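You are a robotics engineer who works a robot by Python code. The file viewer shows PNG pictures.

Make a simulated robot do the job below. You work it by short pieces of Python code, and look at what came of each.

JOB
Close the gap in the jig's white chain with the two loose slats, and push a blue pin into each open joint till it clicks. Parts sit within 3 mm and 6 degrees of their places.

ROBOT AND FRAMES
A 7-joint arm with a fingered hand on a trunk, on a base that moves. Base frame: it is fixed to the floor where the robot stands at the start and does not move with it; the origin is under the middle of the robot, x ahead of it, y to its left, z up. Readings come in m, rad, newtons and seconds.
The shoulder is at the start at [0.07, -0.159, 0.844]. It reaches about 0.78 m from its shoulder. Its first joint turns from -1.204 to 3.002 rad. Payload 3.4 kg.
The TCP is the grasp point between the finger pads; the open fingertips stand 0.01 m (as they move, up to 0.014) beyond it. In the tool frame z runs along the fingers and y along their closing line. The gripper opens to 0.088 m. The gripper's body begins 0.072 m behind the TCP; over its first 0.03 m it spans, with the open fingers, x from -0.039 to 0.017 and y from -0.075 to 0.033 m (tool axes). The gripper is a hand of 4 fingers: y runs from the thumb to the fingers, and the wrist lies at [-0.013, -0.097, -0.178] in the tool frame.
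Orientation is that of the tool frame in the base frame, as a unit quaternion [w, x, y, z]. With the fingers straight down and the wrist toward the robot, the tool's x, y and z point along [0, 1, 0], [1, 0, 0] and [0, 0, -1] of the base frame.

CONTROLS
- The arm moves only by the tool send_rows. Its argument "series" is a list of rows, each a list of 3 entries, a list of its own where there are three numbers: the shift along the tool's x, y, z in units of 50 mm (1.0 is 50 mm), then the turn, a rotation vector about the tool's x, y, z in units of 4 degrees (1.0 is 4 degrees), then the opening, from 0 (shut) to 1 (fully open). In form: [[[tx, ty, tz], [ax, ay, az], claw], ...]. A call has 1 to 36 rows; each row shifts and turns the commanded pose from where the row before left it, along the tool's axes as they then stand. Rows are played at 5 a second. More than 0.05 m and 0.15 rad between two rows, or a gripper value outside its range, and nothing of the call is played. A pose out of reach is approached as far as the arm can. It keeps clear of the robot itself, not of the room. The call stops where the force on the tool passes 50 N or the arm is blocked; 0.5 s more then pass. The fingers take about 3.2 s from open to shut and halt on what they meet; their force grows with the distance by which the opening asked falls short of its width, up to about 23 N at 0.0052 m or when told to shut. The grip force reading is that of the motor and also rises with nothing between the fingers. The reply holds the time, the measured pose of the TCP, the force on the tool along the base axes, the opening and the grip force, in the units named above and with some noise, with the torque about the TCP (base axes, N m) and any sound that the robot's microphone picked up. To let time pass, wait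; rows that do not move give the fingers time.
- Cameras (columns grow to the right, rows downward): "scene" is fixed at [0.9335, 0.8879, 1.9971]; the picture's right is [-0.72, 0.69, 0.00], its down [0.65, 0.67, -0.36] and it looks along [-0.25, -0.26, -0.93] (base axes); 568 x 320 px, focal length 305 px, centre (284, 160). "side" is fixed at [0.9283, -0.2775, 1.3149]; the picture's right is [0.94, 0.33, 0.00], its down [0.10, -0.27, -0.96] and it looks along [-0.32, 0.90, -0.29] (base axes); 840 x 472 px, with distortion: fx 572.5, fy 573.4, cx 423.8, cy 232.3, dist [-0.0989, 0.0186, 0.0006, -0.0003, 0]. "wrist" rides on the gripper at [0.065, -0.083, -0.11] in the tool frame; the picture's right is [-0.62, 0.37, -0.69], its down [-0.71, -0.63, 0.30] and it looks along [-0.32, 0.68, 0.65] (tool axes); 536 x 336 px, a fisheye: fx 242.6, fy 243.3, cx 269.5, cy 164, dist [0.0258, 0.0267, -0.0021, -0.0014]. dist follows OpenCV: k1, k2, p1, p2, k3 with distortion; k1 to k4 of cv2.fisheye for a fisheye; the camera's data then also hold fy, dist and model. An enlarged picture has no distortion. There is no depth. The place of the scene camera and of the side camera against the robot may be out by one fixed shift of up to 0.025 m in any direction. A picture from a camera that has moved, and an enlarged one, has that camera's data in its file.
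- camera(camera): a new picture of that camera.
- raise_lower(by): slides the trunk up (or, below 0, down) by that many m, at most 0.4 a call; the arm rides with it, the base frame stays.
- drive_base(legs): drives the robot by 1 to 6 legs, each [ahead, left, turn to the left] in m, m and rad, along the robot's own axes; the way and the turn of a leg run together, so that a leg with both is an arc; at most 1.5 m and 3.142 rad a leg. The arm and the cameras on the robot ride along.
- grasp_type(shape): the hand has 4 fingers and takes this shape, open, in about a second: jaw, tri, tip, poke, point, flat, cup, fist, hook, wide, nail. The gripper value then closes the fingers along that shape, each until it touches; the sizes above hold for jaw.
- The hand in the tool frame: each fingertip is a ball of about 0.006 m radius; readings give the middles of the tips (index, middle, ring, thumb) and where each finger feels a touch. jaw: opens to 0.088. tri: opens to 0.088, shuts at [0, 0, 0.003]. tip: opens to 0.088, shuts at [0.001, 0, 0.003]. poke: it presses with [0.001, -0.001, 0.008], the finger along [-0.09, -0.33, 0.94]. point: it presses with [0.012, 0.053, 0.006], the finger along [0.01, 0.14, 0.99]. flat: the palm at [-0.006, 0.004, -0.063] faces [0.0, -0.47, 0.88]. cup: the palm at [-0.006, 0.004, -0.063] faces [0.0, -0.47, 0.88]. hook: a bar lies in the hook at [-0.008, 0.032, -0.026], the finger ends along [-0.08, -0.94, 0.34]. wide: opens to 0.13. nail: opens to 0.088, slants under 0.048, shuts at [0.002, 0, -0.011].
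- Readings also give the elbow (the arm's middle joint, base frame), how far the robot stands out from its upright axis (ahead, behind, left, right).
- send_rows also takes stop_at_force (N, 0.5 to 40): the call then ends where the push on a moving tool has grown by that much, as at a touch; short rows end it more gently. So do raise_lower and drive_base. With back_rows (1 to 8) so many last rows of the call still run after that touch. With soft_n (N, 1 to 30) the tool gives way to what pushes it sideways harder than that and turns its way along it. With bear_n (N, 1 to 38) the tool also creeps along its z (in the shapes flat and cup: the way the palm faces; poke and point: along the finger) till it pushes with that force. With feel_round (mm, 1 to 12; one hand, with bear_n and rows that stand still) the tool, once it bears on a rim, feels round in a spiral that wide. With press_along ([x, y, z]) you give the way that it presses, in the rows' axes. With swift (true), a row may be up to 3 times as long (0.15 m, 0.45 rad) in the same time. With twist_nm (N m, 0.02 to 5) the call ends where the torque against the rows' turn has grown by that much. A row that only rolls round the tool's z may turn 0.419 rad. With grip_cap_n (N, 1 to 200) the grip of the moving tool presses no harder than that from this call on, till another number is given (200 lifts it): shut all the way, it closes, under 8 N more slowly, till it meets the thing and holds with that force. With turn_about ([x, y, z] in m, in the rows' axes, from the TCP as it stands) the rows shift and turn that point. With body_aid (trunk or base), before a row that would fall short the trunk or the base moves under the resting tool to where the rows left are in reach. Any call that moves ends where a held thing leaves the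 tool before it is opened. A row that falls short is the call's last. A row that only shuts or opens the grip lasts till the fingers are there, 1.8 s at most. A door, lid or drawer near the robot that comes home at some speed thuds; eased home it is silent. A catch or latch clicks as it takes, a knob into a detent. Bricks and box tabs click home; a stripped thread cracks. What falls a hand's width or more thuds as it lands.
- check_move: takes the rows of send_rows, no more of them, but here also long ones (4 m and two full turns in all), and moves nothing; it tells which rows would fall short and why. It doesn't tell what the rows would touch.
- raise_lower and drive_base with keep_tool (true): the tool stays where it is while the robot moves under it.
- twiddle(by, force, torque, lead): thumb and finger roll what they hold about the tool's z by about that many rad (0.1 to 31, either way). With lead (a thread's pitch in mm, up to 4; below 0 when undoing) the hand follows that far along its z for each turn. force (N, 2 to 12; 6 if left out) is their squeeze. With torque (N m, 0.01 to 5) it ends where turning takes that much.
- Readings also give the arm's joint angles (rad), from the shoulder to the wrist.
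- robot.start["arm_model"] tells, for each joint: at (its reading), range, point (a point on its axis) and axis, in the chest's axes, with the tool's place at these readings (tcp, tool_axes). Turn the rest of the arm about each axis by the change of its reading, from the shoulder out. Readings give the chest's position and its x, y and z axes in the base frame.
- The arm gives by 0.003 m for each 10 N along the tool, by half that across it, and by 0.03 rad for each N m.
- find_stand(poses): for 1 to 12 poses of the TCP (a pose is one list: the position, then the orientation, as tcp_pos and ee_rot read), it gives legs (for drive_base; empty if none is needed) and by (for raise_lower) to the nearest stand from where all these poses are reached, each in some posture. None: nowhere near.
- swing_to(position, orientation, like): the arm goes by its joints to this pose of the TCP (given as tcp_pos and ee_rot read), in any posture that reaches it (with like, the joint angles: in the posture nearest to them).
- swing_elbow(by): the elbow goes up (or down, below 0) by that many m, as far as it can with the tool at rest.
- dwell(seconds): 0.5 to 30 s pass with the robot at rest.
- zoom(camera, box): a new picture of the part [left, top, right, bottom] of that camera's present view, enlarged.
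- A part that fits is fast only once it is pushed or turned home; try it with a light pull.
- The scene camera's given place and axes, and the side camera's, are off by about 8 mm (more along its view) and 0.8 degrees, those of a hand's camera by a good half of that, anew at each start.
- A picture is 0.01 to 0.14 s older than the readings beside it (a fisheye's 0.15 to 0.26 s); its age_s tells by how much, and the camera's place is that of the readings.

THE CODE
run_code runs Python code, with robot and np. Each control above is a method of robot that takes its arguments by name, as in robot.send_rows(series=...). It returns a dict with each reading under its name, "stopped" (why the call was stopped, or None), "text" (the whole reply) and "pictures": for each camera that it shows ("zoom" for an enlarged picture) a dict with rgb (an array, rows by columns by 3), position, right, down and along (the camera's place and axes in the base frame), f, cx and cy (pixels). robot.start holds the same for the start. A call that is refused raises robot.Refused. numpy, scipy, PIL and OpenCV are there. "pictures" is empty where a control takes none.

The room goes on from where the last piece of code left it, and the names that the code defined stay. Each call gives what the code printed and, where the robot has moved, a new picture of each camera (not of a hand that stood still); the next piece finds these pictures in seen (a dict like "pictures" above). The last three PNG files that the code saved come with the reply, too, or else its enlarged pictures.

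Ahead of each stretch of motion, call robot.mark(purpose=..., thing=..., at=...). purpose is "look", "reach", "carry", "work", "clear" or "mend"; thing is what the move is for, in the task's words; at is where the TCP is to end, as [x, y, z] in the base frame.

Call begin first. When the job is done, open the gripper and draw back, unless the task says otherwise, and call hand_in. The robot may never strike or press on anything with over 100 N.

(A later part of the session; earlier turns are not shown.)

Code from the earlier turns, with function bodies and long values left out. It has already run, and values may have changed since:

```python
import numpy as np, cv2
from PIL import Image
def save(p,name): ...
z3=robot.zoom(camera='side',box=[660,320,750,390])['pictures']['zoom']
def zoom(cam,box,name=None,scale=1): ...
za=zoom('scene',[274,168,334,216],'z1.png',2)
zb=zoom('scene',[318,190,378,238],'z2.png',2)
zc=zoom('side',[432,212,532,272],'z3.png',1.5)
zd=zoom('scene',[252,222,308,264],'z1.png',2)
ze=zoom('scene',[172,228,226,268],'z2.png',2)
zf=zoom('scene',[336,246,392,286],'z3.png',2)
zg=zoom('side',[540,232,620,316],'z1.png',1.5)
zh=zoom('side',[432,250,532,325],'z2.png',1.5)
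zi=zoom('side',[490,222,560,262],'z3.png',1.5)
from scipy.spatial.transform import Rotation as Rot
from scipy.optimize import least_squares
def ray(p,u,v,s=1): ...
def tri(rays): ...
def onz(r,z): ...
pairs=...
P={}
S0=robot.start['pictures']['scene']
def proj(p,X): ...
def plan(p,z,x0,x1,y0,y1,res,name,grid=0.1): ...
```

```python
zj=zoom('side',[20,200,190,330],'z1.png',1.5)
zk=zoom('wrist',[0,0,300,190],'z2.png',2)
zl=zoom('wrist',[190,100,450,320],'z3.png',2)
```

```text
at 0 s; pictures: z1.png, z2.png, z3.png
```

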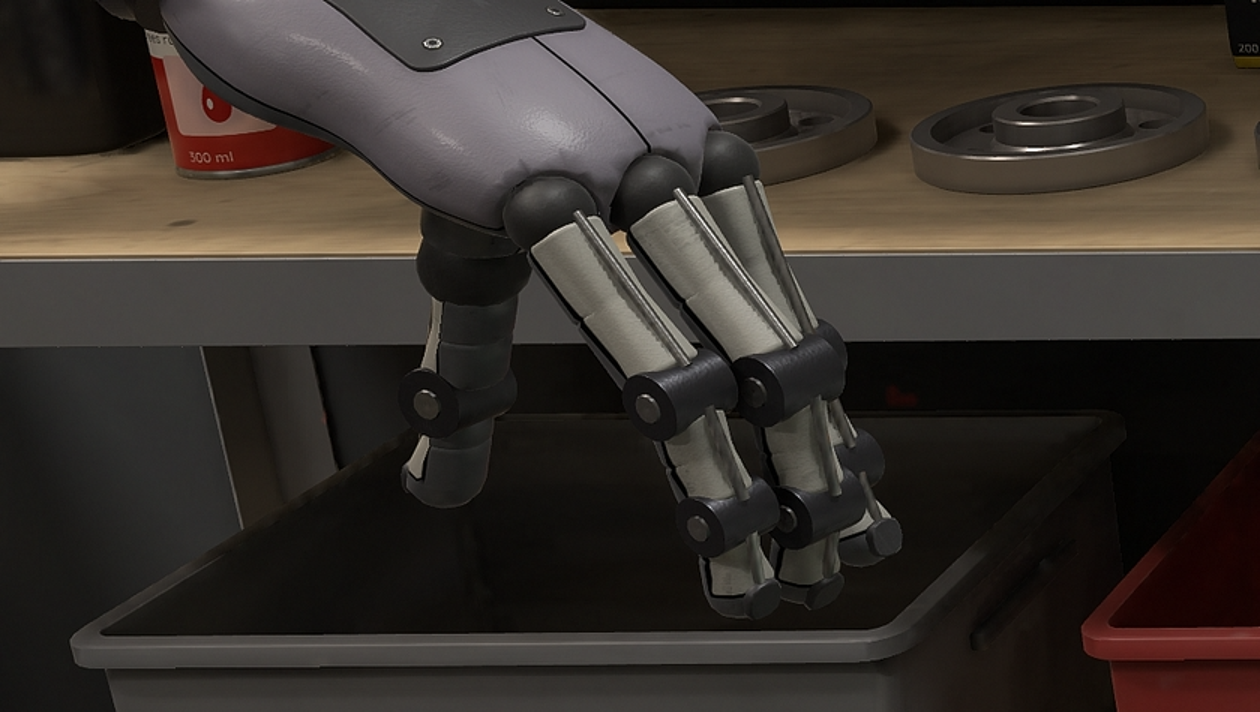

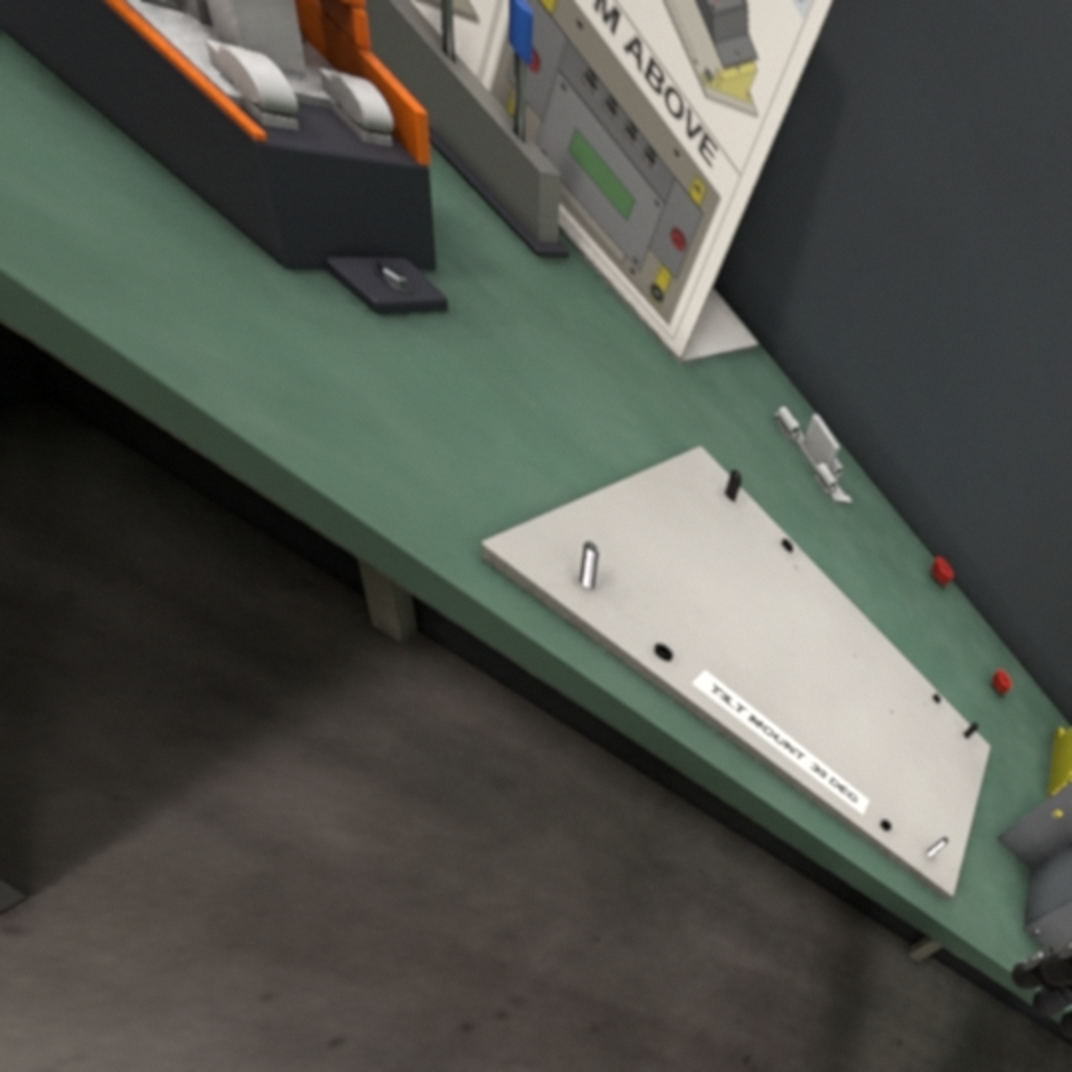

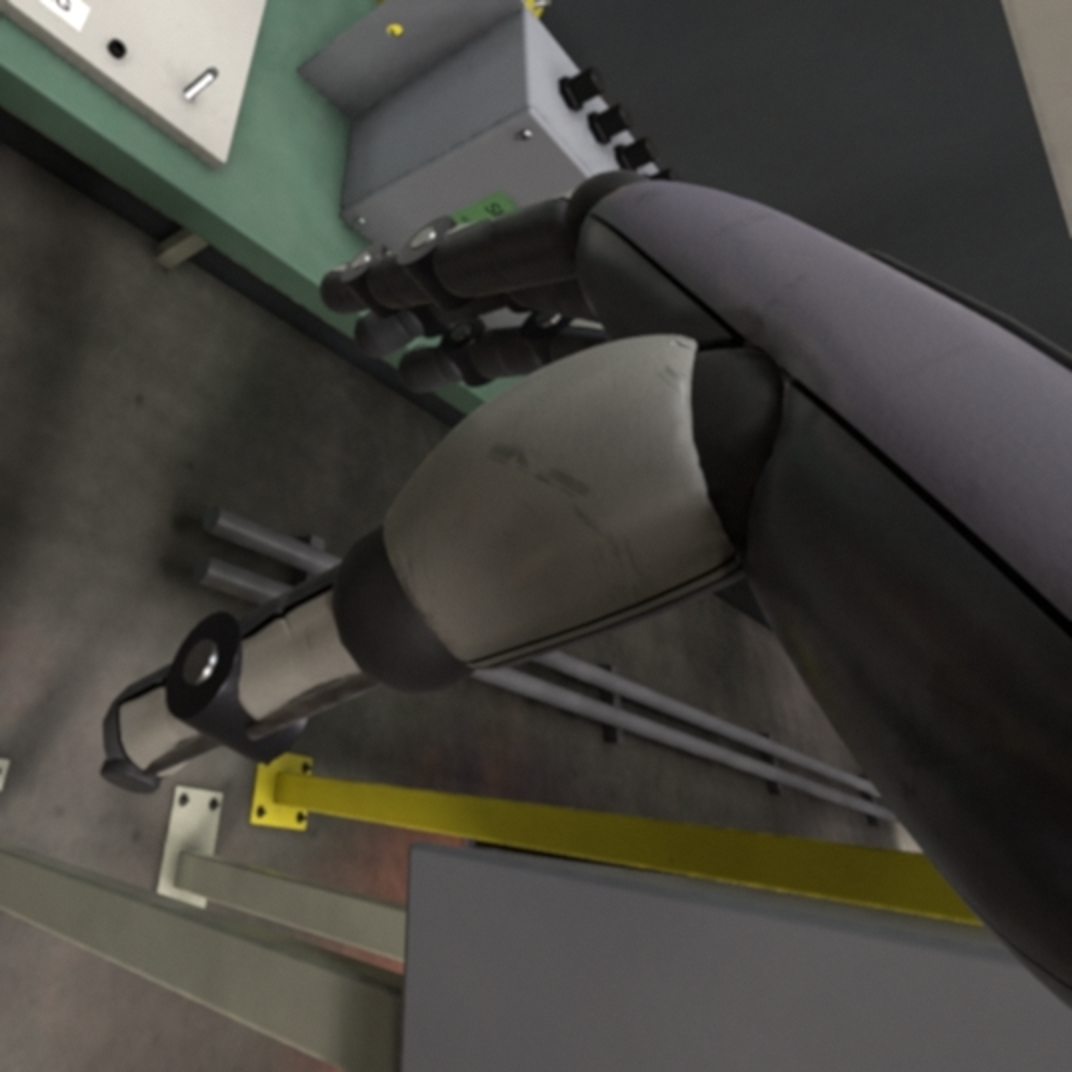

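```python
AM=robot.start['arm_model']
q0=np.array(AM['at']);PT=np.array(AM['point']);AX=np.array(AM['axis']);AX/=np.linalg.norm(AX,axis=1)[:,None];RNG=np.array(AM['range'])
T0=np.array(AM['tcp']);R0=Rot.from_matrix(np.array(AM['tool_axes']).T).as_matrix()
def rod(a,t):
    K=np.array([[0,-a[2],a[1]],[a[2],0,-a[0]],[-a[1],a[0],0]]);return np.eye(3)+np.sin(t)*K+(1-np.cos(t))*K@K
def fk(q):
    R=np.eye(3);t=np.zeros(3);pts=[];axs=[]
    for i in range(7):
        pts.append(R@PT[i]+t);axs.append(R@AX[i])
        Ri=rod(AX[i],q[i]-q0[i]);t=t+R@(PT[i]-Ri@PT[i]);R=R@Ri
    return R@T0+t,R@R0,np.array(pts),np.array(axs)
def Rz(a): return rod([0,0,1.],a)
TH=np.radians(20.5);RB=Rz(TH)   # bench frame -> base
def tob(x): return np.array(x)@RB
print('links',np.linalg.norm(PT[3]-PT[1]),np.linalg.norm(PT[5]-PT[3]))
for k in P: print(k,tob(P[k]))
SD0=robot.start['pictures']['side']
def ray_any(p,u,v,s=1):
    u/=s;v/=s
    m=p.get('model');K=np.array([[p['f'],0,p['cx']],[0,p.get('fy',p['f']),p['cy']],[0,0,1]])
    if m=='radial': a,b=cv2.undistortPoints(np.array([[[u,v]]],float),K,np.array(p['dist']))[0,0]
    elif m=='fisheye': a,b=cv2.fisheye.undistortPoints(np.array([[[u,v]]],float),K,np.array(p['dist']))[0,0]
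    else: a,b=(u-p['cx'])/p['f'],(v-p['cy'])/p['f']
    d=np.array(p['along'])+np.array(p['right'])*a+np.array(p['down'])*b
    return np.array(p['position']),d/np.linalg.norm(d)
# shelf post: vertical line -> intersect in plan
def plan_x(r1,r2):
    A=np.stack([r1[1][:2],-r2[1][:2]],1);t=np.linalg.solve(A,r2[0][:2]-r1[0][:2]);return r1[0]+t[0]*r1[1]
print('post',tob(plan_x(ray_any(SD0,357,200),ray_any(S0,365,172))),tob(plan_x(ray_any(SD0,357,200),ray_any(S0,497,0))))
print('board corner',tob(tri([ray_any(SD0,727,180),ray_any(S0,199,276)])[0]),tob(tri([ray_any(SD0,622,328),ray_any(S0,239,238)])[0]))
print('table edge',tob(onz(ray_any(SD0,391,240),0.867)),tob(onz(ray_any(SD0,361,470),0.867)))
# chest corner
o,d=ray(S0,120+535/2/1.6-7.5,132/2/1.6)
for z in (0.55,0.6,0.65,0.7): print(onz((o,d),z))
print({a:b for a,b in zk.items() if a!='rgb'},zk['rgb'].shape)
print({a:b for a,b in zl.items() if a!='rgb'},zl['rgb'].shape)
zm=zoom('scene',[205,0,265,44],'z1.png',2)
zn=zoom('scene',[145,100,275,210],'z2.png',2)
zo=zoom('side',[380,320,640,472],'z3.png',1.5)
```

```text
links 0.28120522754742666 0.29363058423808647
pin1 [1.0901 0.4006 0.9741]
pin2 [1.0886 0.4391 0.9745]
pin3 [1.0901 0.4793 0.9748]
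boltnear [0.9276 0.3988 0.9644]
boltfar [0.9281 0.6602 0.9663]
boltbase [0.8921 0.3554 0.8801]
nut1 [1.0013 0.5264 0.8907]
nut2 [1.084  0.6474 0.8922]
finB [1.0313 0.7388 0.9063]
finA [1.2267 0.1861 0.9009]
Acorner [1.2281 0.1347 0.8692]
Acorner2 [1.1938 0.1464 0.8689]
Bcorner [1.064  0.701  0.8746]
Bcorner2 [1.0812 0.7324 0.8747]
fin4 [0.8924 0.5859 0.9543]
fin5 [0.8926 0.6229 0.9549]
fin3 [0.8921 0.4734 0.9535]
fin2 [0.892  0.436  0.9532]
post [0.6496 0.6334 1.0193] [0.6494 0.6359 1.0187]
board corner [1.279  0.2965 1.1329] [1.1323 0.2984 0.8713]
table edge [0.7146 0.8229 0.867 ] [ 0.7106 -0.0455  0.867 ]
[ 0.0284 -0.0894  0.55  ]
[ 0.0597 -0.0556  0.6   ]
[ 0.091  -0.0219  0.65  ]
[0.1222 0.0119 0.7   ]
{'position': array([0.358 , 0.1862, 1.1844]), 'right': array([ 0.3683, -0.6206,  0.6922]), 'down': array([-0.6312, -0.7136, -0.3038]), 'along': array([ 0.6825, -0.325 , -0.6546]), 'f': 231.7, 'cx': 496.6, 'cy': 496.6, 'age_s': 0.158} (536, 536, 3)
{'position': array([0.358 , 0.1862, 1.1844]), 'right': array([ 0.3683, -0.6206,  0.6922]), 'down': array([-0.6312, -0.7136, -0.3038]), 'along': array([ 0.6825, -0.325 , -0.6546]), 'f': 374.3, 'cx': 145.2, 'cy': 160.1, 'age_s': 0.158} (536, 536, 3)
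at 0 s; pictures: z1.png, z2.png, z3.png
```

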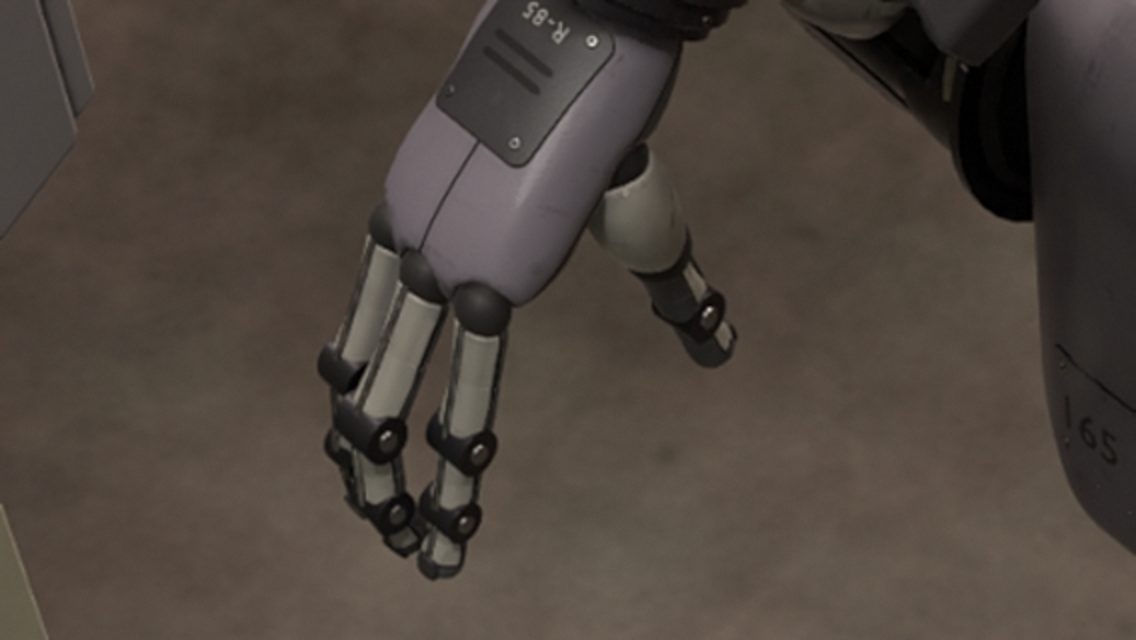

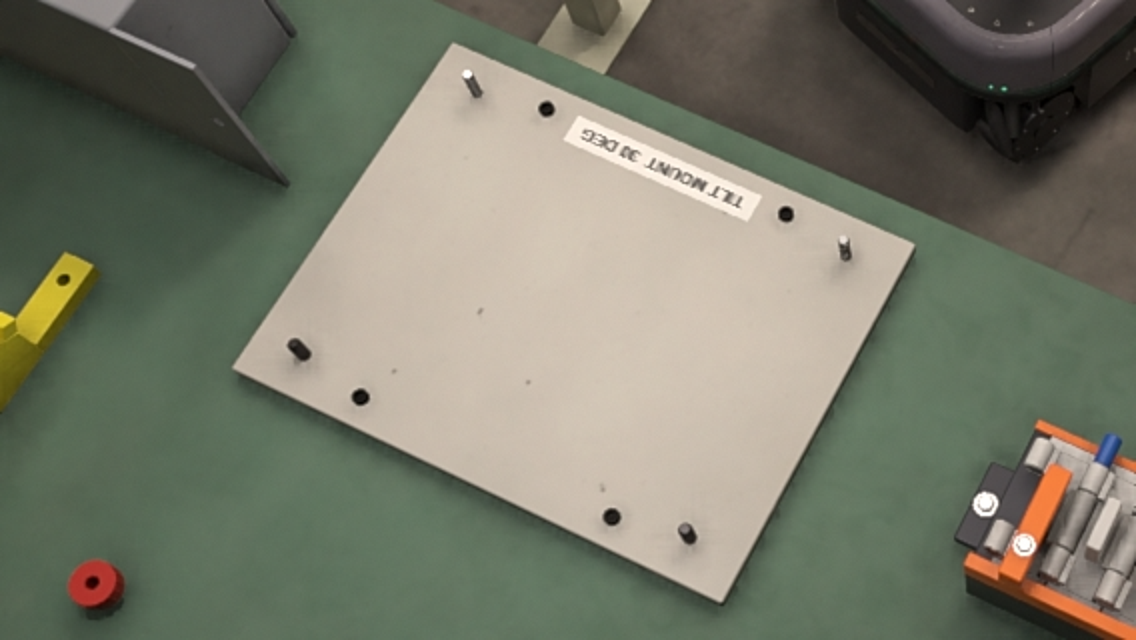

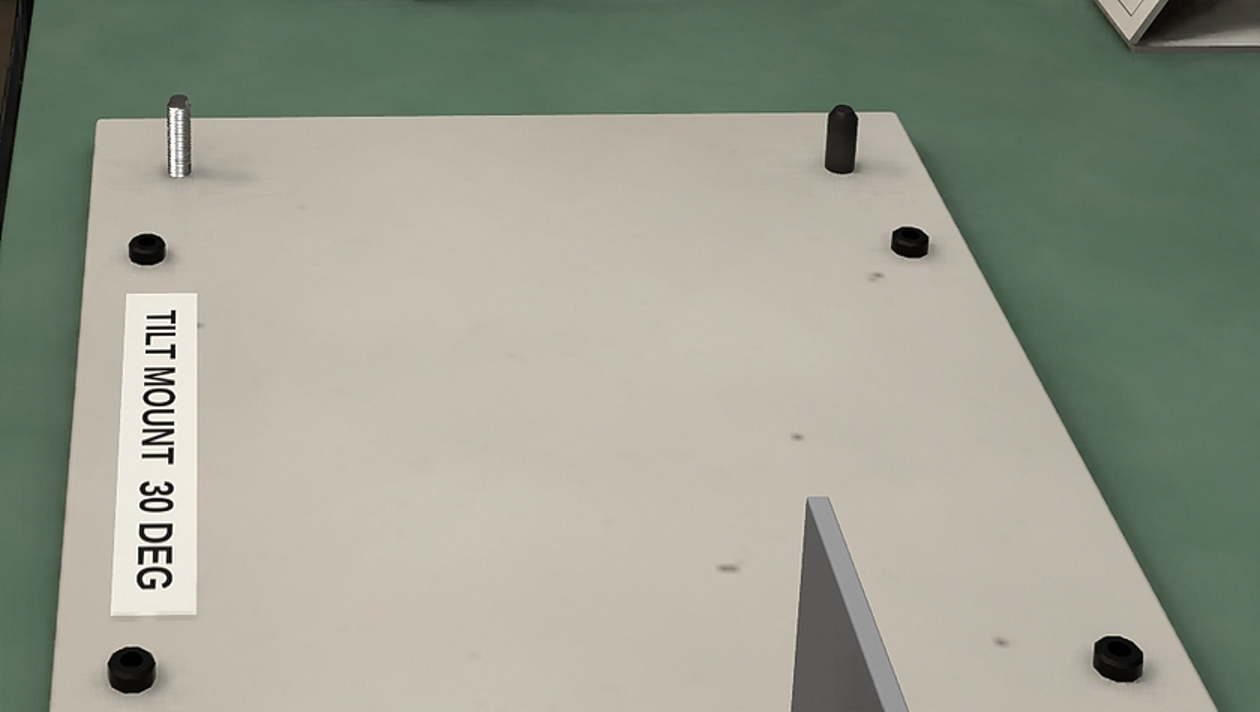

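```python
def q2R(q): return Rot.from_quat([q[1],q[2],q[3],q[0]]).as_matrix()
def R2q(R):
    q=Rot.from_matrix(R).as_quat();return [float(q[3]),float(q[0]),float(q[1]),float(q[2])]
def camR(p):
    return Rot.from_matrix(np.stack([p['right'],p['down'],p['along']],1)).as_matrix()
W0=robot.start['pictures']['wrist']
print(robot.start['tcp_pos'],robot.start['ee_rot'])
Rs=np.array(robot.start['chest axes']).T@R0
WR=Rs.T@camR(W0); WP=np.array([0.065,-0.083,-0.11])
print(WR.T, Rs.T@(W0['position']-np.array(robot.start['tcp_pos'])))
def which(p):
    if np.allclose(p['position'],S0['position'],atol=1e-3): return 'scene'
    if np.allclose(p['position'],SD0['position'],atol=1e-3): return 'side'
    return 'wrist'
def pose_from_wrist(p):
    R=camR(p)@WR.T; return np.array(p['position'])-R@WP,R
POSES={'s':pose_from_wrist(W0)}
OBS=[]  # name, pic,u,v,posekey,sigma(px in the picture as shown)
def ob(name,p,u,v,s=1,pose=None,sig=1.5):
    o,d=ray_any(p,float(u),float(v),s); OBS.append((name,which(p),camR(p).T@d,pose,sig/s/p['f']))
for k,(a,b) in pairs.items():
    ob(k,*a,sig=2);ob(k,*b,sig=2)
ob('pl_fl',zn,914,244,2);ob('pl_fl',zo,97,119,1.5);ob('pl_fl',zk,481,544,2,'s')
ob('pl_bl',zn,722,601,2);ob('pl_bl',zo,895,112,1.5);ob('pl_bl',zk,700,446,2,'s')
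ob('pl_fr',zn,453,42,2);ob('pl_fr',zk,954,891,2,'s');ob('pl_fr',zl,226,157,2,'s')
ob('pl_br',zn,233,367,2);ob('pl_br',zk,991,746,2,'s')
ob('sc_fl',zn,786,213,2);ob('sc_fl',zo,147,243,1.5);ob('sc_fl',zk,664,650,2,'s')
ob('sc_bl',zn,611,516,2);ob('sc_bl',zo,910,236,1.5);ob('sc_bl',zk,788,544,2,'s')
ob('sc_fr',zn,546,108,2);ob('sc_fr',zo,131,663,1.5);ob('sc_fr',zk,887,824,2,'s');ob('sc_fr',zl,118,46,2,'s')
ob('sc_br',zn,360,396,2);ob('sc_br',zo,1119,652,1.5);ob('sc_br',zk,937,697,2,'s')
ob('st_fl',zn,844,241,2);ob('st_fl',zo,178,102,1.5);ob('st_fl',zk,591,547,2,'s')
ob('st_bl',zn,685,530,2);ob('st_bl',zo,843,109,1.5);ob('st_bl',zk,736,473,2,'s')
ob('finA',zk,827,429,2,'s');ob('boltbase',zk,394,270,2,'s',sig=3)
# tool points
ob('T:s_thumb',zm,712,347,2,'s',4);ob('T:s_thumb',zj,445,470,1.5,'s',6);ob('T:s_thumb',zl,138,738,2,'s',8)
ob('T:s_index',zm,442,556,2,'s',4);ob('T:s_index',zj,862,532,1.5,'s',6);ob('T:s_index',zl,344,290,2,'s',4)
ob('T:s_mid',zj,806,577,1.5,'s',6);ob('T:s_mid',zl,378,334,2,'s',4)
ob('T:s_ring',zj,738,582,1.5,'s',6);ob('T:s_ring',zl,421,369,2,'s',4)
ob('T:screw1',zm,450,89,2,'s',2);ob('T:screw1',zj,432,44,1.5,'s',2)
ob('T:screw2',zm,515,143,2,'s',2);ob('T:screw2',zj,555,11,1.5,'s',2)
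TP={'T:s_'+n:(np.array(t),0.0007) for n,t in zip(['index','mid','ring','thumb'],robot.start['fingertips'])}
SAMEZ=[['pl_fl','pl_bl','pl_fr','pl_br'],['sc_fl','sc_bl','sc_fr','sc_br'],['pin1','pin2','pin3'],['boltnear','boltfar'],['nut1','nut2'],['finA','finB'],['Acorner','Acorner2','Bcorner','Bcorner2'],['fin2','fin3','fin4','fin5']]
CAM0={'scene':(np.array(S0['position']),camR(S0)),'side':(np.array(SD0['position']),camR(SD0)),'wrist':(WP,WR)}
CAL=dict(CAM0);PSIG={}
def rv(r): return Rot.from_rotvec(r).as_matrix()
def bundle(verbose=True):
    global CAL,X,PC
    names=sorted({o[0] for o in OBS});pk=sorted(POSES)
    def wray(o,cal,poses):
        n,c,d,pose,s=o;p,R=cal[c]
        if c=='wrist': tp,tR=poses[pose];p,R=tp+tR@p,tR@R
        if n.startswith('T:'): tp,tR=poses[pose];p,R=tR.T@(p-tp),tR.T@R
        return p,R@d
    x0=[np.zeros(18+6*len(pk))]
    for n in names: x0.append(TP[n][0] if n in TP else tri([wray(o,CAL,POSES) for o in OBS if o[0]==n])[0])
    x0=np.concatenate(x0)
    def unpack(x):
        cal={c:(CAM0[c][0]+x[6*i:6*i+3],rv(x[6*i+3:6*i+6])@CAM0[c][1]) for i,c in enumerate(['scene','side','wrist'])}
        poses={k:(POSES[k][0]+x[18+6*i:21+6*i],rv(x[21+6*i:24+6*i])@POSES[k][1]) for i,k in enumerate(pk)}
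        pts=dict(zip(names,x[18+6*len(pk):].reshape(-1,3)));return cal,poses,pts
    def res(x):
        cal,poses,pts=unpack(x);r=[]
        for o in OBS:
            p,d=wray(o,cal,poses);e=pts[o[0]]-p;r.append((e/np.sqrt(e@e)-d)/o[4])
        r+= [(x[0:3]-x[6:9])/0.011,(x[0:3]+x[6:9])/2/0.014,x[3:6]/0.012,x[9:12]/0.012,x[12:15]/0.004,x[15:18]/0.007]
        for i,k in enumerate(pk): r+=[x[18+6*i:21+6*i]/PSIG.get(k,0.0005),x[21+6*i:24+6*i]/0.0015]
        for n,(t,s) in TP.items():
            if n in pts: r.append((pts[n]-t)/s)
        for g in SAMEZ:
            z=np.array([pts[n][2] for n in g]);r.append((z-z.mean())/0.0003)
        return np.concatenate(r)
    s=least_squares(res,x0,x_scale=0.001,loss='soft_l1',f_scale=2)
    CAL,PC,X=unpack(s.x)
    cov=np.linalg.pinv(s.jac.T@s.jac);sd=np.sqrt(np.diag(cov))
    if verbose:
        print('cost',s.cost);print(s.x[:18+6*len(pk)].reshape(-1,6))
        r=res(s.x)
        for i,o in enumerate(OBS):
            e=np.linalg.norm(r[3*i:3*i+3])
            if e>2: print('  big',o[0],o[1],o[3],round(e,1))
        for i,n in enumerate(names): print(n,X[n] if n.startswith('T:') else tob(X[n]),sd[18+6*len(pk)+3*i:][:3])
bundle()
```

```text
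[0.4412, 0.1222, 1.0746] [0.0, 0.707, 0.707, -0.001]
[[-0.6204  0.3685 -0.6923]
 [-0.7138 -0.6309  0.304 ]
 [-0.3248  0.6828  0.6545]] [ 0.064  -0.0832 -0.1098]
cost 13.207962337325068
[[ 0.0077  0.0039  0.0006  0.0075  0.0065 -0.0073]
 [ 0.0034  0.0104 -0.0133 -0.0039  0.0023  0.0052]
 [-0.0011  0.0031  0.0071  0.0013  0.0053 -0.0042]
 [-0.     -0.      0.      0.0002 -0.0001  0.0001]]
Acorner [1.2296 0.1423 0.8532] [0.0053 0.0044 0.0023]
Acorner2 [1.1952 0.1542 0.8531] [0.0051 0.0043 0.0023]
Bcorner [1.0661 0.7183 0.8532] [0.0051 0.0069 0.0023]
Bcorner2 [1.0836 0.7504 0.8531] [0.0052 0.0072 0.0024]
T:s_index [0.0048 0.0493 0.0016] [0.0006 0.0006 0.0006]
T:s_mid [-0.0088  0.0496  0.0033] [0.0006 0.0006 0.0006]
T:s_ring [-0.0233  0.0501 -0.0001] [0.0006 0.0006 0.0006]
T:s_thumb [-0.0002 -0.0508  0.0014] [0.0006 0.0006 0.0006]
T:screw1 [-0.0242  0.0006 -0.097 ] [0.001  0.001  0.0011]
T:screw2 [ 0.0005  0.0006 -0.0972] [0.001  0.001  0.0011]
boltbase [0.892  0.3665 0.8625] [0.0034 0.0041 0.002 ]
boltfar [0.9284 0.6763 0.9467] [0.0044 0.0062 0.0017]
boltnear [0.928  0.4096 0.9469] [0.0036 0.0045 0.0017]
fin2 [0.8919 0.4477 0.9355] [0.0035 0.0046 0.0017]
fin3 [0.892  0.4858 0.9355] [0.0036 0.0048 0.0017]
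fin4 [0.8922 0.6005 0.9354] [0.004  0.0056 0.0017]
fin5 [0.8924 0.6384 0.9355] [0.0041 0.0058 0.0017]
finA [1.2284 0.1937 0.8849] [0.0053 0.0046 0.0022]
finB [1.0329 0.757  0.8849] [0.005  0.0071 0.0022]
nut1 [1.0023 0.5397 0.8715] [0.0043 0.0055 0.0022]
nut2 [1.0862 0.663  0.8715] [0.005  0.0066 0.0022]
pin1 [1.0918 0.4105 0.9565] [0.0045 0.005  0.0018]
pin2 [1.0904 0.4496 0.9565] [0.0046 0.0053 0.0018]
pin3 [1.092  0.4905 0.9565] [0.0047 0.0055 0.0018]
pl_bl [1.0255 0.2395 0.8614] [0.004 0.004 0.002]
pl_br [ 1.0239 -0.1389  0.8614] [0.0043 0.0031 0.002 ]
pl_fl [0.7418 0.2401 0.8613] [0.0024 0.0029 0.002 ]
pl_fr [ 0.7426 -0.1369  0.8615] [0.0025 0.0018 0.002 ]
sc_bl [1.0063 0.1481 0.8657] [0.0038 0.0035 0.002 ]
sc_br [ 1.006  -0.047   0.8656] [0.004  0.0029 0.002 ]
sc_fl [0.7611 0.1493 0.8657] [0.0024 0.0025 0.0019]
sc_fr [ 0.7605 -0.0462  0.8655] [0.0023 0.0018 0.0019]
st_bl [0.9966 0.2012 0.8831] [0.0038 0.0037 0.002 ]
st_fl [0.7711 0.2019 0.888 ] [0.0025 0.0028 0.0018]
at 0 s; pictures: none, as the robot has not moved
```

```python
def cal(p,pose=None):
    c=which(p);pos,R=CAL[c]
    if c=='wrist':
        tp,tR=pose if pose is not None else pose_from_wrist(p);pos,R=tp+tR@pos,tR@R
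    q=dict(p);q['position']=RB.T@pos;R=RB.T@R;q['right'],q['down'],q['along']=R.T;return q   # bench frame
def at(p,u,v,s,z): return onz(ray_any(cal(p),float(u),float(v),s),z)
def onplane(p,u,v,s,ax,val):
    o,d=ray_any(cal(p),float(u),float(v),s);return o+d*(val-o[ax])/d[ax]
o,d=ray_any(cal(S0),112.5+525/3.2,108/3.2);o=RB@o;d=RB@d;print('led',o+d*(0-o[1])/d[1])
o,d=ray_any(cal(S0),112.5+545/3.2,132/3.2);o=RB@o;d=RB@d;print('corner',o+d*(0.07-o[1])/d[1])
o,d=ray_any(cal(S0),112.5+612/3.2,85/3.2);o=RB@o;d=RB@d;print('rear corner',o+d*(0.08-o[1])/d[1])
for uv in [(442,298),(556,407),(683,290)]: print('wheel',RB@at(S0,112.5+uv[0]/3.2,uv[1]/3.2,1,0.04))
print('slat A');cA=[at(ze,*uv,2,0.8531) for uv in [(487,118),(362,235),(634,548),(762,426)]];print(np.array(cA))
print('slat B');cB=[at(zf,*uv,2,0.8531) for uv in [(353,401),(463,544),(788,272),(677,135)]];print(np.array(cB))
for c in (cA,cB):
    c=np.array(c);l=(c[2]+c[3]-c[0]-c[1])/2;w=(c[1]+c[2]-c[0]-c[3])/2
    print(c.mean(0),np.linalg.norm(l),np.linalg.norm(w),np.degrees(np.arctan2(l[1],l[0])),np.degrees(np.arctan2(w[1],w[0])))
print('jig end')
print(at(za,225,448,2,0.85),at(za,393,56,2,0.902),at(zb,903,253,2,0.902))
for n,uv in dict(bl=(316,610),br=(895,604),tl=(317,376),tr=(905,371),railL=(317,365),railR=(348,365),wallL=(864,267),wallR=(911,267)).items(): print(n,onplane(zh,*uv,1.5,1,0.380))
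for n,uv in dict(headend=(266,227),headfront=(380,227),headtop=(320,197),headbot=(320,257),kn1end=(480,227),kn3end=(783,222),kntop=(430,191),knbot=(430,262)).items(): print(n,onplane(zh,*uv,1.5,1,0.4286))
for n,uv in dict(top=(680,177),headbot=(673,272),hole=(660,436),l=(650,225),r=(706,225),sl=(652,350),sr=(680,350)).items(): print(n,onplane(zg,*uv,1.5,1,0.4105))
print('post',plan_x(ray_any(cal(SD0),357.,200.),ray_any(cal(S0),365.,172.)),plan_x(ray_any(cal(SD0),340.,200.),ray_any(cal(S0),362.,172.)))
print('board',tri([ray_any(cal(SD0),727.,180.),ray_any(cal(S0),199.,276.)])[0],tri([ray_any(cal(SD0),622.,328.),ray_any(cal(S0),239.,238.)])[0])
print('back edge',at(SD0,838,425,1,0.85),at(SD0,700,292,1,0.85),'left edge',at(SD0,450,239,1,0.85))
```

```text
led [0.1077 0.     0.7243]
corner [0.1294 0.07   0.7404]
rear corner [-0.0163  0.08    0.7461]
wheel [ 0.1969 -0.2017  0.04  ]
wheel [0.2054 0.1897 0.04  ]
wheel [-0.2283  0.1774  0.04  ]
slat A
[[1.1953 0.1541 0.8531]
 [1.2297 0.1421 0.8531]
 [1.2618 0.2324 0.8531]
 [1.2272 0.245  0.8531]]
slat B
[[1.066  0.7183 0.8531]
 [1.0834 0.7505 0.8531]
 [0.9992 0.7968 0.8531]
 [0.982  0.7646 0.8531]]
[1.2285 0.1934 0.8531] 0.09609360040069219 0.03665765441892295 70.55729328933639 -19.638917478085464
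[1.0326 0.7575 0.8531] 0.09599733161762257 0.03655402647144392 151.16349550452242 61.7733676583842
jig end
[0.9487 0.3788 0.85  ] [0.8366 0.3787 0.902 ] [0.8369 0.7086 0.902 ]
bl [0.8372 0.38   0.8502]
br [0.9496 0.38   0.8503]
tl [0.8369 0.38   0.8991]
tr [0.9496 0.38   0.8991]
railL [0.8369 0.38   0.9014]
railR [0.8428 0.38   0.9013]
wallL [0.9409 0.38   0.9205]
wallR [0.9498 0.38   0.9205]
headend [0.8294 0.4286 0.9108]
headfront [0.8521 0.4286 0.9106]
headtop [0.8401 0.4286 0.9171]
headbot [0.8402 0.4286 0.9043]
kn1end [0.8721 0.4286 0.9104]
kn3end [0.9325 0.4286 0.9109]
kntop [0.862  0.4286 0.9182]
knbot [0.8622 0.4286 0.903 ]
top [1.0918 0.4105 0.9564]
headbot [1.0921 0.4105 0.9343]
hole [1.0923 0.4105 0.8954]
l [1.0861 0.4105 0.9453]
r [1.0985 0.4105 0.9452]
sl [1.0889 0.4105 0.9159]
sr [1.0951 0.4105 0.9159]
post [0.648  0.6516 1.0002] [0.6106 0.6505 1.0008]
board [1.2818 0.303  1.1165] [1.134  0.3077 0.8539]
back edge [1.3319 0.0181 0.85  ] [1.3548 0.4675 0.85  ] left edge [0.8652 0.834  0.85  ]
at 0 s; pictures: none, as the robot has not moved
```

```python
def Rdown(deg):
    y=np.array([np.cos(np.radians(deg)),np.sin(np.radians(deg)),0]);z=np.array([0,0,-1.]);return np.stack([np.cross(y,z),y,z],1)
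def Rins(b):
    b=np.radians(b);y=np.array([0,np.cos(b),-np.sin(b)]);z=np.array([1.,0,0]);return np.stack([np.cross(y,z),y,z],1)
def boxd(p,lo,hi): return np.linalg.norm(np.maximum(np.maximum(np.array(lo)-p,p-np.array(hi)),0),axis=-1)
def jac(q):
    t,R,pts,axs=fk(q);return t,R,pts,np.concatenate([np.cross(axs,t-pts).T,axs.T])
def ik(pc,Rc,q,it=40):
    q=q.copy()
    for _ in range(it):
        t,R,pts,J=jac(q);e=np.concatenate([pc-t,Rot.from_matrix(Rc@R.T).as_rotvec()])
        if np.abs(e).max()<2e-4: return q,True
        dq=J.T@np.linalg.solve(J@J.T+1e-4*np.eye(6),e);m=np.abs(dq).max()
        q=np.clip(q+dq*min(1,0.4/m),RNG[:,0],RNG[:,1])
    return q,False
def tochest(st,p,R):
    Rh=Rz(np.radians(st[2]));return Rh.T@(np.array(p)-[st[0],st[1],st[3]]),Rh.T@R
def fromchest(st,p): return np.array(p)@Rz(np.radians(st[2])).T+[st[0],st[1],st[3]]
def selfd(q):
    t,R,pts,_=fk(q);s=np.linspace(0,1,6)[:,None]
    L=np.concatenate([pts[3]+s*(pts[5]-pts[3]),pts[5]+s*(t-pts[5]),[t+R@WP]])
    return min(boxd(L,[-0.02,-0.085,-0.14],[0.13,0.085,0.35]).min(),boxd(L,[-0.2,-0.1,-1],[-0.03,0.1,0.3]).min())-0.045
KEY={'A':([1.2285,0.1934,0.878],Rdown(-19.5)),'B':([1.0326,0.7575,0.878],Rdown(61.3)),'pl1':([0.892,0.524,0.927],Rdown(90)),
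'pin1':([1.091,0.41,0.952],Rdown(45)),'pin3':([1.091,0.49,1.02],Rdown(45)),
'in1a':([0.745,0.505,0.911],Rins(35)),'in3b':([0.83,0.581,0.911],Rins(35))}
rng=np.random.default_rng(0)
seeds=[q0]+[rng.uniform(RNG[:,0],RNG[:,1]) for _ in range(40)]
def sols(st,k):
    pc,Rc=tochest(st,*KEY[k]);out=[]
    for s in seeds:
        q,ok=ik(pc,Rc,s)
        if ok: out.append(q)
    return out
def marg(q): return np.minimum(q-RNG[:,0],RNG[:,1]-q).min()
for st in [(0.50,0.24,60,1.12),(0.50,0.20,80,1.12),(0.46,0.2,45,1.15)]:
    print(st,'shoulder',fromchest(st,PT[1]))
    for k in KEY:
        S=sols(st,k);pc,Rc=tochest(st,*KEY[k]);d=np.linalg.norm(pc+Rc@[-0.013,-0.097,-0.178]-PT[1])
        S=sorted(S,key=lambda q:-min(marg(q),selfd(q)*10))
        print(' ',k,round(d,3),len(S))
        for sg in (1,-1):
            for q in [q for q in S if q[5]*sg>0][:2]: print('      ',np.round(q,2),round(marg(q),2),round(selfd(q),3),np.round(fromchest(st,fk(q)[2][3]),2))
print(robot.find_stand(poses=[list(RB@np.array(p))+R2q(RB@R) for p,R in KEY.values()])['text'])
```

```text
(0.5, 0.24, 60, 1.12) shoulder [0.6722 0.2211 1.1203]
  A 0.465 27
       [ 1.72  1.81  1.26  1.45  0.94  1.12 -1.9 ] 0.76 0.298 [0.89 0.05 1.11]
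       [ 1.81  1.81  1.19  1.45  0.92  1.14 -1.92] 0.75 0.297 [0.89 0.05 1.1 ]
       [ 2.14  0.55 -0.98  1.45  1.19 -0.25 -0.52] 0.83 0.232 [0.92 0.31 1.23]
       [ 2.25  0.62 -0.92  1.45  0.78 -0.16 -0.23] 0.72 0.235 [0.92 0.29 1.24]
  B 0.555 14
       [ 1.74 -0.13 -0.67  0.73 -2.01  0.61  2.52] 0.28 0.181 [0.8  0.47 1.15]
       [ 1.68 -0.19 -0.89  0.73 -1.76  0.68  2.48] 0.22 0.178 [0.79 0.48 1.13]
       [ 1.45  0.48  1.58  0.73 -1.79 -0.83  0.31] 0.69 0.221 [0.89 0.39 1.09]
       [ 1.76  0.33  0.6   0.73 -0.83 -0.54  0.18] 0.69 0.212 [0.87 0.42 1.15]
  pl1 0.311 19
       [ 2.6  -0.08 -0.4   2.2  -1.45  0.7   0.85] 0.31 0.079 [0.75 0.37 1.35]
       [ 2.72  0.3  -0.22  2.2  -1.65  0.32  0.84] 0.25 0.133 [0.82 0.29 1.35]
       [ 1.23  1.45  1.87  2.2  -1.79 -0.94  0.27] 0.31 0.184 [0.94 0.14 1.11]
       [ 2.76  0.55 -0.12  2.2   0.9  -0.08 -1.84] 0.2 0.184 [0.86 0.24 1.33]
  pin1 0.376 13
       [ 1.39  1.73  1.76  1.91  1.29  1.   -2.6 ] 0.4 0.301 [0.91 0.07 1.13]
       [ 1.65  1.73  1.53  1.91  1.27  1.04 -2.62] 0.39 0.302 [0.91 0.07 1.12]
       [ 1.4   1.73  1.75  1.91 -1.85 -1.    0.54] 0.6 0.301 [0.91 0.07 1.13]
       [ 0.7   1.81  2.33  1.91 -1.77 -0.86  0.58] 0.23 0.299 [0.9  0.07 1.17]
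  pin3 0.414 15
       [ 2.31  1.41  0.99  1.73  1.35  1.16 -2.53] 0.47 0.294 [0.94 0.14 1.15]
       [ 1.72  1.43  1.65  1.73  1.28  1.24 -2.56] 0.45 0.296 [0.94 0.14 1.13]
       [ 1.61  1.43  1.77  1.73 -1.87 -1.26  0.58] 0.75 0.296 [0.94 0.14 1.13]
       [ 2.75  0.31 -0.45  1.73  0.32 -0.31 -0.58] 0.22 0.139 [0.82 0.28 1.35]
  in1a 0.276 11
       [ 2.1  -0.3   0.75  2.34  1.19  1.75 -2.11] 0.1 0.026 [0.7  0.48 1.23]
       [ 2.1  -0.3   0.75  2.34  1.19  1.74 -2.11] 0.1 0.026 [0.7  0.48 1.23]
       [-0.1   0.16  2.16  2.34  1.92 -1.69 -1.09] 0.18 0.007 [0.68 0.2  0.84]
       [ 0.23  0.33  1.95  2.34  2.13 -2.01 -0.93] 0.0 0.02 [0.76 0.25 0.86]
  in3b 0.322 17
       [ 2.08 -0.03  0.57  2.15  0.88  1.58 -2.4 ] 0.36 0.134 [0.78 0.45 1.24]
       [ 2.07 -0.01  0.58  2.15  0.87  1.6  -2.41] 0.36 0.134 [0.78 0.45 1.23]
       [ 2.02  0.06  0.63  2.15 -2.32 -1.66  0.67] 0.35 0.134 [0.8  0.45 1.22]
       [ 0.32  0.35  2.25  2.15  2.41 -1.74 -0.94] 0.26 0.085 [0.79 0.27 0.87]
(0.5, 0.2, 80, 1.12) shoulder [0.6683 0.2411 1.1203]
  A 0.47 26
       [ 2.3   0.86 -1.3   1.43 -1.84  0.3   2.52] 0.48 0.266 [0.92 0.32 1.22]
       [ 0.29  2.13  1.68  1.43  1.62  0.44 -1.69] 0.43 0.272 [0.91 0.16 1.24]
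       [ 2.2   0.85 -1.3   1.43  1.41 -0.36 -0.66] 0.77 0.266 [0.92 0.34 1.21]
       [ 0.43  2.13  1.64  1.43 -1.61 -0.51  1.46] 0.44 0.27 [0.91 0.15 1.23]
  B 0.541 14
       [ 1.79  0.18 -0.78  0.88 -1.83  0.61  2.34] 0.58 0.208 [0.78 0.49 1.16]
       [ 1.61  0.06 -1.2   0.88 -1.38  0.81  2.33] 0.46 0.202 [0.76 0.51 1.12]
       [ 1.61  0.91  1.21  0.88 -1.58 -0.72  0.4 ] 0.85 0.263 [0.9  0.4  1.12]
       [ 1.95  0.54  0.    0.88 -0.13 -0.39 -0.14] 0.85 0.233 [0.85 0.45 1.18]
  pl1 0.301 19
       [ 2.48 -0.02 -0.83  2.24 -1.39  0.91  0.84] 0.27 0.11 [0.72 0.42 1.33]
       [ 2.7   0.21 -0.71  2.24 -1.51  0.61  0.79] 0.26 0.122 [0.77 0.36 1.36]
       [ 1.    1.92  1.97  2.24 -1.67 -0.72  0.27] 0.27 0.21 [0.93 0.14 1.17]
       [ 0.61  2.01  2.26  2.24 -1.6  -0.55  0.28] 0.27 0.21 [0.92 0.15 1.21]
  pin1 0.375 17
       [ 1.99  0.19 -1.4   1.92 -1.2   1.18  1.47] 0.59 0.198 [0.79 0.47 1.23]
       [ 2.22  0.24 -1.29  1.92 -1.33  0.97  1.39] 0.59 0.183 [0.8  0.44 1.27]
       [ 1.45  2.14  1.66  1.92 -1.8  -0.95  0.49] 0.42 0.264 [0.89 0.07 1.14]
       [ 0.9   2.21  1.9   1.92 -1.62 -0.65  0.55] 0.36 0.254 [0.89 0.09 1.22]
  pin3 0.409 15
       [ 2.24  0.07 -1.31  1.76 -1.54  0.94  1.8 ] 0.47 0.157 [0.75 0.45 1.29]
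       [ 2.08  0.04 -1.43  1.76 -1.41  1.1   1.82] 0.44 0.171 [0.75 0.48 1.25]
       [ 1.52  1.85  1.85  1.76 -1.84 -1.24  0.55] 0.71 0.294 [0.93 0.14 1.13]
       [ 0.92  1.95  2.25  1.76 -1.68 -1.03  0.59] 0.31 0.285 [0.92 0.14 1.19]
  in1a 0.26 14
       [ 2.2  -0.22  0.5   2.4   1.32  1.54 -1.96] 0.11 0.066 [0.64 0.48 1.26]
       [ 2.04  0.03  0.58  2.4   1.18  1.8  -2.05] 0.11 0.066 [0.71 0.5  1.23]
       [ 2.14 -0.13  0.53  2.4  -1.87 -1.64  1.15] 0.11 0.066 [0.66 0.49 1.25]
       [ 1.96  0.16  0.64  2.4  -2.04 -1.94  1.03] 0.07 0.066 [0.74 0.5  1.2 ]
  in3b 0.304 12
       [ 2.09  0.35  0.41  2.23  0.83  1.65 -2.39] 0.29 0.156 [0.79 0.47 1.23]
       [ 2.06  0.42  0.46  2.23  0.78  1.71 -2.45] 0.29 0.156 [0.81 0.46 1.22]
       [ 2.07  0.39  0.44  2.23 -2.34 -1.69  0.72] 0.29 0.156 [0.8  0.46 1.22]
       [ 2.15  0.21  0.33  2.23 -2.24 -1.55  0.84] 0.29 0.155 [0.76 0.47 1.25]
(0.46, 0.2, 45, 1.15) shoulder [0.6214 0.1371 1.1503]
  A 0.525 15
       [ 1.89  1.01  0.59  1.03  1.4   0.8  -1.78] 1.0 0.274 [0.9  0.09 1.18]
       [ 1.8   1.07  0.79  1.03  1.3   0.87 -1.8 ] 1.0 0.278 [0.9  0.08 1.17]
       [ 1.97  0.92  0.34  1.03 -1.56 -0.7   1.37] 1.0 0.266 [0.9  0.11 1.2 ]
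       [ 1.97  0.91  0.33  1.03 -1.55 -0.69  1.37] 0.99 0.266 [0.9  0.11 1.2 ]
  B 0.656 0
  pl1 0.408 17
       [ 2.36 -0.17 -0.12  1.76 -1.62  0.6   1.11] 0.23 0.113 [0.74 0.32 1.33]
       [2.2  0.56 0.54 1.76 2.2  0.26 2.99] 0.01 0.215 [0.87 0.19 1.27]
       [ 2.08  0.7   0.74  1.76 -1.29 -0.41  0.07] 0.75 0.232 [0.89 0.17 1.24]
       [ 1.39  0.89  1.66  1.76 -1.76 -0.9   0.11] 0.75 0.246 [0.9  0.13 1.12]
  pin1 0.455 18
       [ 1.96  1.05  0.96  1.52  1.44  0.74 -2.58] 0.42 0.274 [0.89 0.08 1.2 ]
       [ 2.22 -0.03 -0.53  1.52 -1.66  0.54  1.71] 0.37 0.15 [0.79 0.3  1.3 ]
       [ 1.92  1.06  1.02  1.52 -1.72 -0.76  0.56] 1.0 0.275 [0.89 0.08 1.19]
       [ 2.1   0.99  0.74  1.52 -1.6  -0.65  0.57] 0.86 0.267 [0.89 0.09 1.22]
  pin3 0.496 15
       [ 1.95  0.79  1.11  1.26  1.58  0.89 -2.63] 0.37 0.248 [0.89 0.15 1.22]
       [ 1.61  0.83  1.67  1.26  1.28  1.11 -2.67] 0.33 0.256 [0.9  0.15 1.16]
       [ 1.95  0.79  1.09  1.26 -1.55 -0.88  0.51] 1.01 0.247 [0.89 0.15 1.22]
       [ 2.01  0.76  0.99  1.26 -1.49 -0.84  0.51] 0.96 0.244 [0.89 0.16 1.23]
  in1a 0.347 12
       [ 0.04  0.03  2.15  2.04 -1.06  1.46  2.08] 0.42 0.047 [0.63 0.17 0.87]
       [ 0.39  0.2   1.88  2.04 -0.8   1.76  2.3 ] 0.25 0.065 [0.72 0.2  0.89]
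       [ 0.25  0.15  1.99  2.04  2.24 -1.66 -0.93] 0.35 0.058 [0.69 0.18 0.88]
       [ 0.29  0.16  1.96  2.04  2.26 -1.69 -0.91] 0.32 0.06 [0.7  0.19 0.88]
  in3b 0.411 18
       [ 0.69  0.21  1.92  1.75 -0.48  1.59  2.43] 0.41 0.121 [0.78 0.24 0.94]
       [ 0.44  0.08  2.18  1.75 -0.71  1.44  2.21] 0.38 0.096 [0.72 0.23 0.9 ]
       [ 0.38  0.04  2.24  1.75  2.38 -1.39 -0.98] 0.33 0.091 [0.7  0.23 0.9 ]
       [ 0.29 -0.04  2.34  1.75  2.29 -1.31 -1.07] 0.23 0.083 [0.67 0.23 0.89]
legs: [[0.45, 0.375, 0.0], [0.0, 0.0, 1.571]]
by: 0.2
at 0 s; pictures: scene, wrist, side
```

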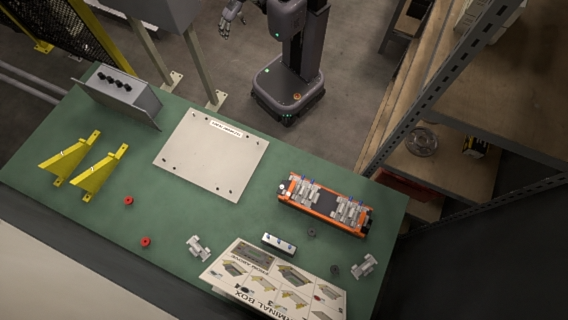

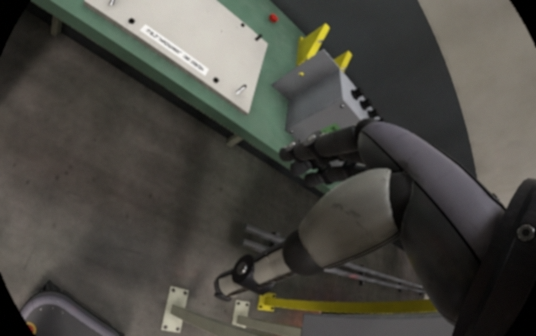

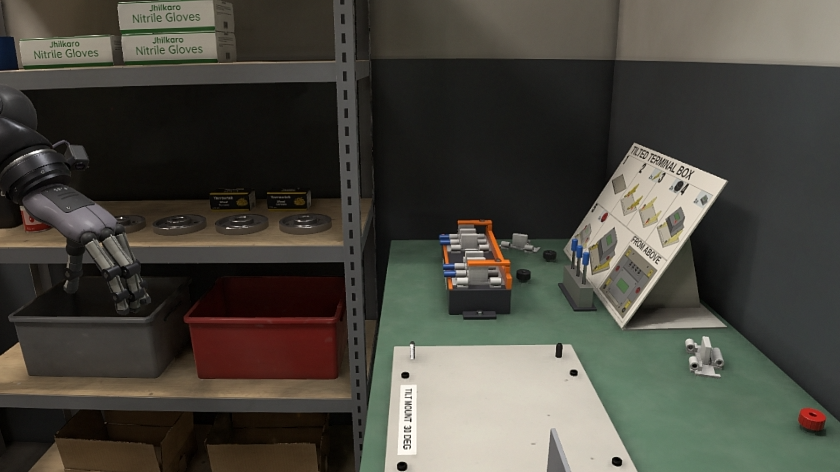

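```python
def rows_between(p0,R0_,p1,R1):
    return [list(map(float,R0_.T@(p1-p0)/0.05)),list(map(float,np.degrees(Rot.from_matrix(R0_.T@R1).as_rotvec())/4))]
def virt_check(st,seq):
    p,R=POSES['s'];ch=np.array(robot.start['chest position']);rows=[]
    for pp,RR in seq:
        pc,Rc=tochest(st,pp,RR);rows.append(rows_between(p,R,pc+ch,Rc)+[1.0]);p,R=pc+ch,Rc
    return robot.check_move(series=rows)
def up(k,dz): return (np.array(KEY[k][0])+[0,0,dz],KEY[k][1])
seq=[up('A',0.12),KEY['A'],up('A',0.12),up('pl1',0.08),KEY['pl1'],up('pl1',0.08),up('B',0.12),KEY['B'],up('B',0.12),up('pl1',0.08),up('pin1',0.05),KEY['pin1'],up('pin1',0.07),up('in1a',0.1),KEY['in1a'],KEY['in3b']]
for st in [(0.52,0.24,60,1.12),(0.54,0.18,70,1.12),(0.52,0.16,90,1.15)]:
    r=virt_check(st,seq);print(st,r['text'],list(r.keys()))
```

```text
(0.52, 0.24, 60, 1.12) would fall short: row 1, 14, 15, 16 (row 1: joint 1, 6 at its end (1 is at the shoulder); short by 0.32 m and 0.524 rad; another posture of the arm reaches the last pose; with body_aid the robot looks for a place from which the rows are in reach)
fingertips at the last pose, as now bent (base frame): [[0.483, -0.081, 0.603], [0.491, -0.077, 0.614], [0.496, -0.07, 0.626], [0.414, -0.119, 0.664]] ['stopped', 'text', 'would fall short', 'fingertips at the last pose, as now bent (base frame)', 'pictures']
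(0.54, 0.18, 70, 1.12) would fall short: row 1, 2, 3, 4 (row 1: joint 1, 6 at its end (1 is at the shoulder); short by 0.418 m and 0.768 rad; another posture of the arm reaches the last pose; with body_aid the robot looks for a place from which the rows are in reach)
fingertips at the last pose, as now bent (base frame): [[0.511, -0.124, 0.603], [0.519, -0.122, 0.614], [0.526, -0.116, 0.626], [0.437, -0.15, 0.664]] ['stopped', 'text', 'would fall short', 'fingertips at the last pose, as now bent (base frame)', 'pictures']
(0.52, 0.16, 90, 1.15) would fall short: row 1, 2, 3, 4, 14, 15, 16 (row 1: joint 1, 6 at its end (1 is at the shoulder); short by 0.637 m and 1.222 rad; another posture of the arm reaches the last pose; with body_aid the robot looks for a place from which the rows are in reach)
fingertips at the last pose, as now bent (base frame): [[0.457, -0.312, 0.573], [0.466, -0.313, 0.584], [0.474, -0.31, 0.596], [0.379, -0.311, 0.634]] ['stopped', 'text', 'would fall short', 'fingertips at the last pose, as now bent (base frame)', 'pictures']
at 0 s; pictures: scene, wrist, side
```

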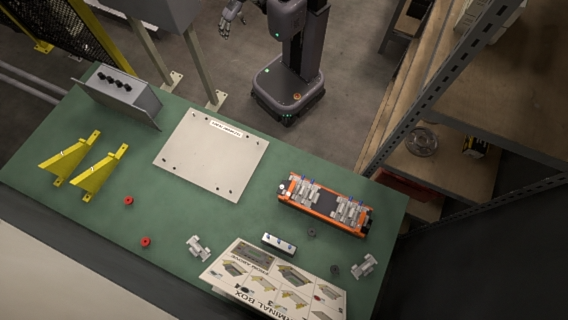

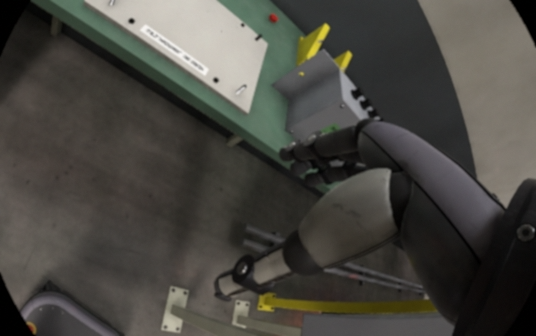

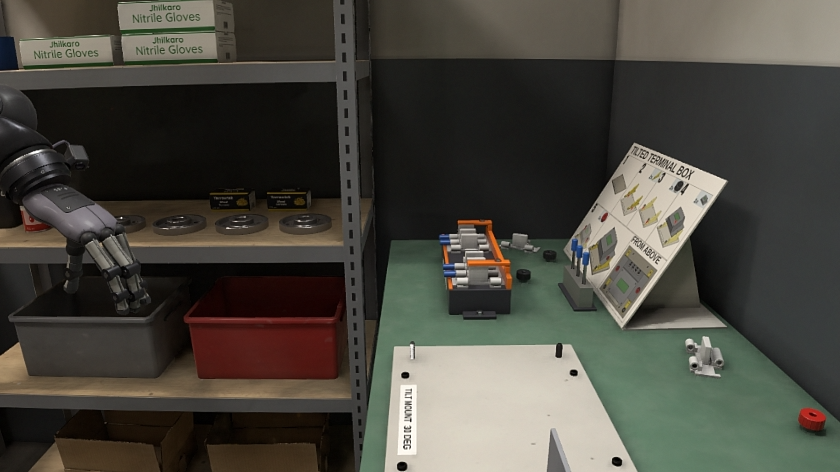

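```python
t,RZ0,pts,axs=fk(np.zeros(7));print(t,RZ0,pts,axs,sep='\n')
```

```text
[ 0.0403 -0.1464 -0.772 ]
[[ 0.0001  0.7988 -0.6016]
 [ 1.     -0.0002 -0.0002]
 [-0.0003 -0.6016 -0.7988]]
[[ 0.0697 -0.092   0.0003]
 [ 0.0697 -0.1586  0.0003]
 [ 0.0698 -0.1586 -0.0836]
 [ 0.0413 -0.1587 -0.2794]
 [ 0.0699 -0.1587 -0.3729]
 [ 0.0699 -0.1588 -0.5717]
 [ 0.0699 -0.1589 -0.6267]]
[[ 0.     -1.      0.0002]
 [-1.      0.     -0.0004]
 [ 0.0004 -0.0002 -1.    ]
 [ 0.0001  1.     -0.0002]
 [ 0.0004 -0.0003 -1.    ]
 [ 0.     -1.      0.0003]
 [ 0.0003 -0.0003 -1.    ]]
at 0 s; pictures: none, as the robot has not moved
```

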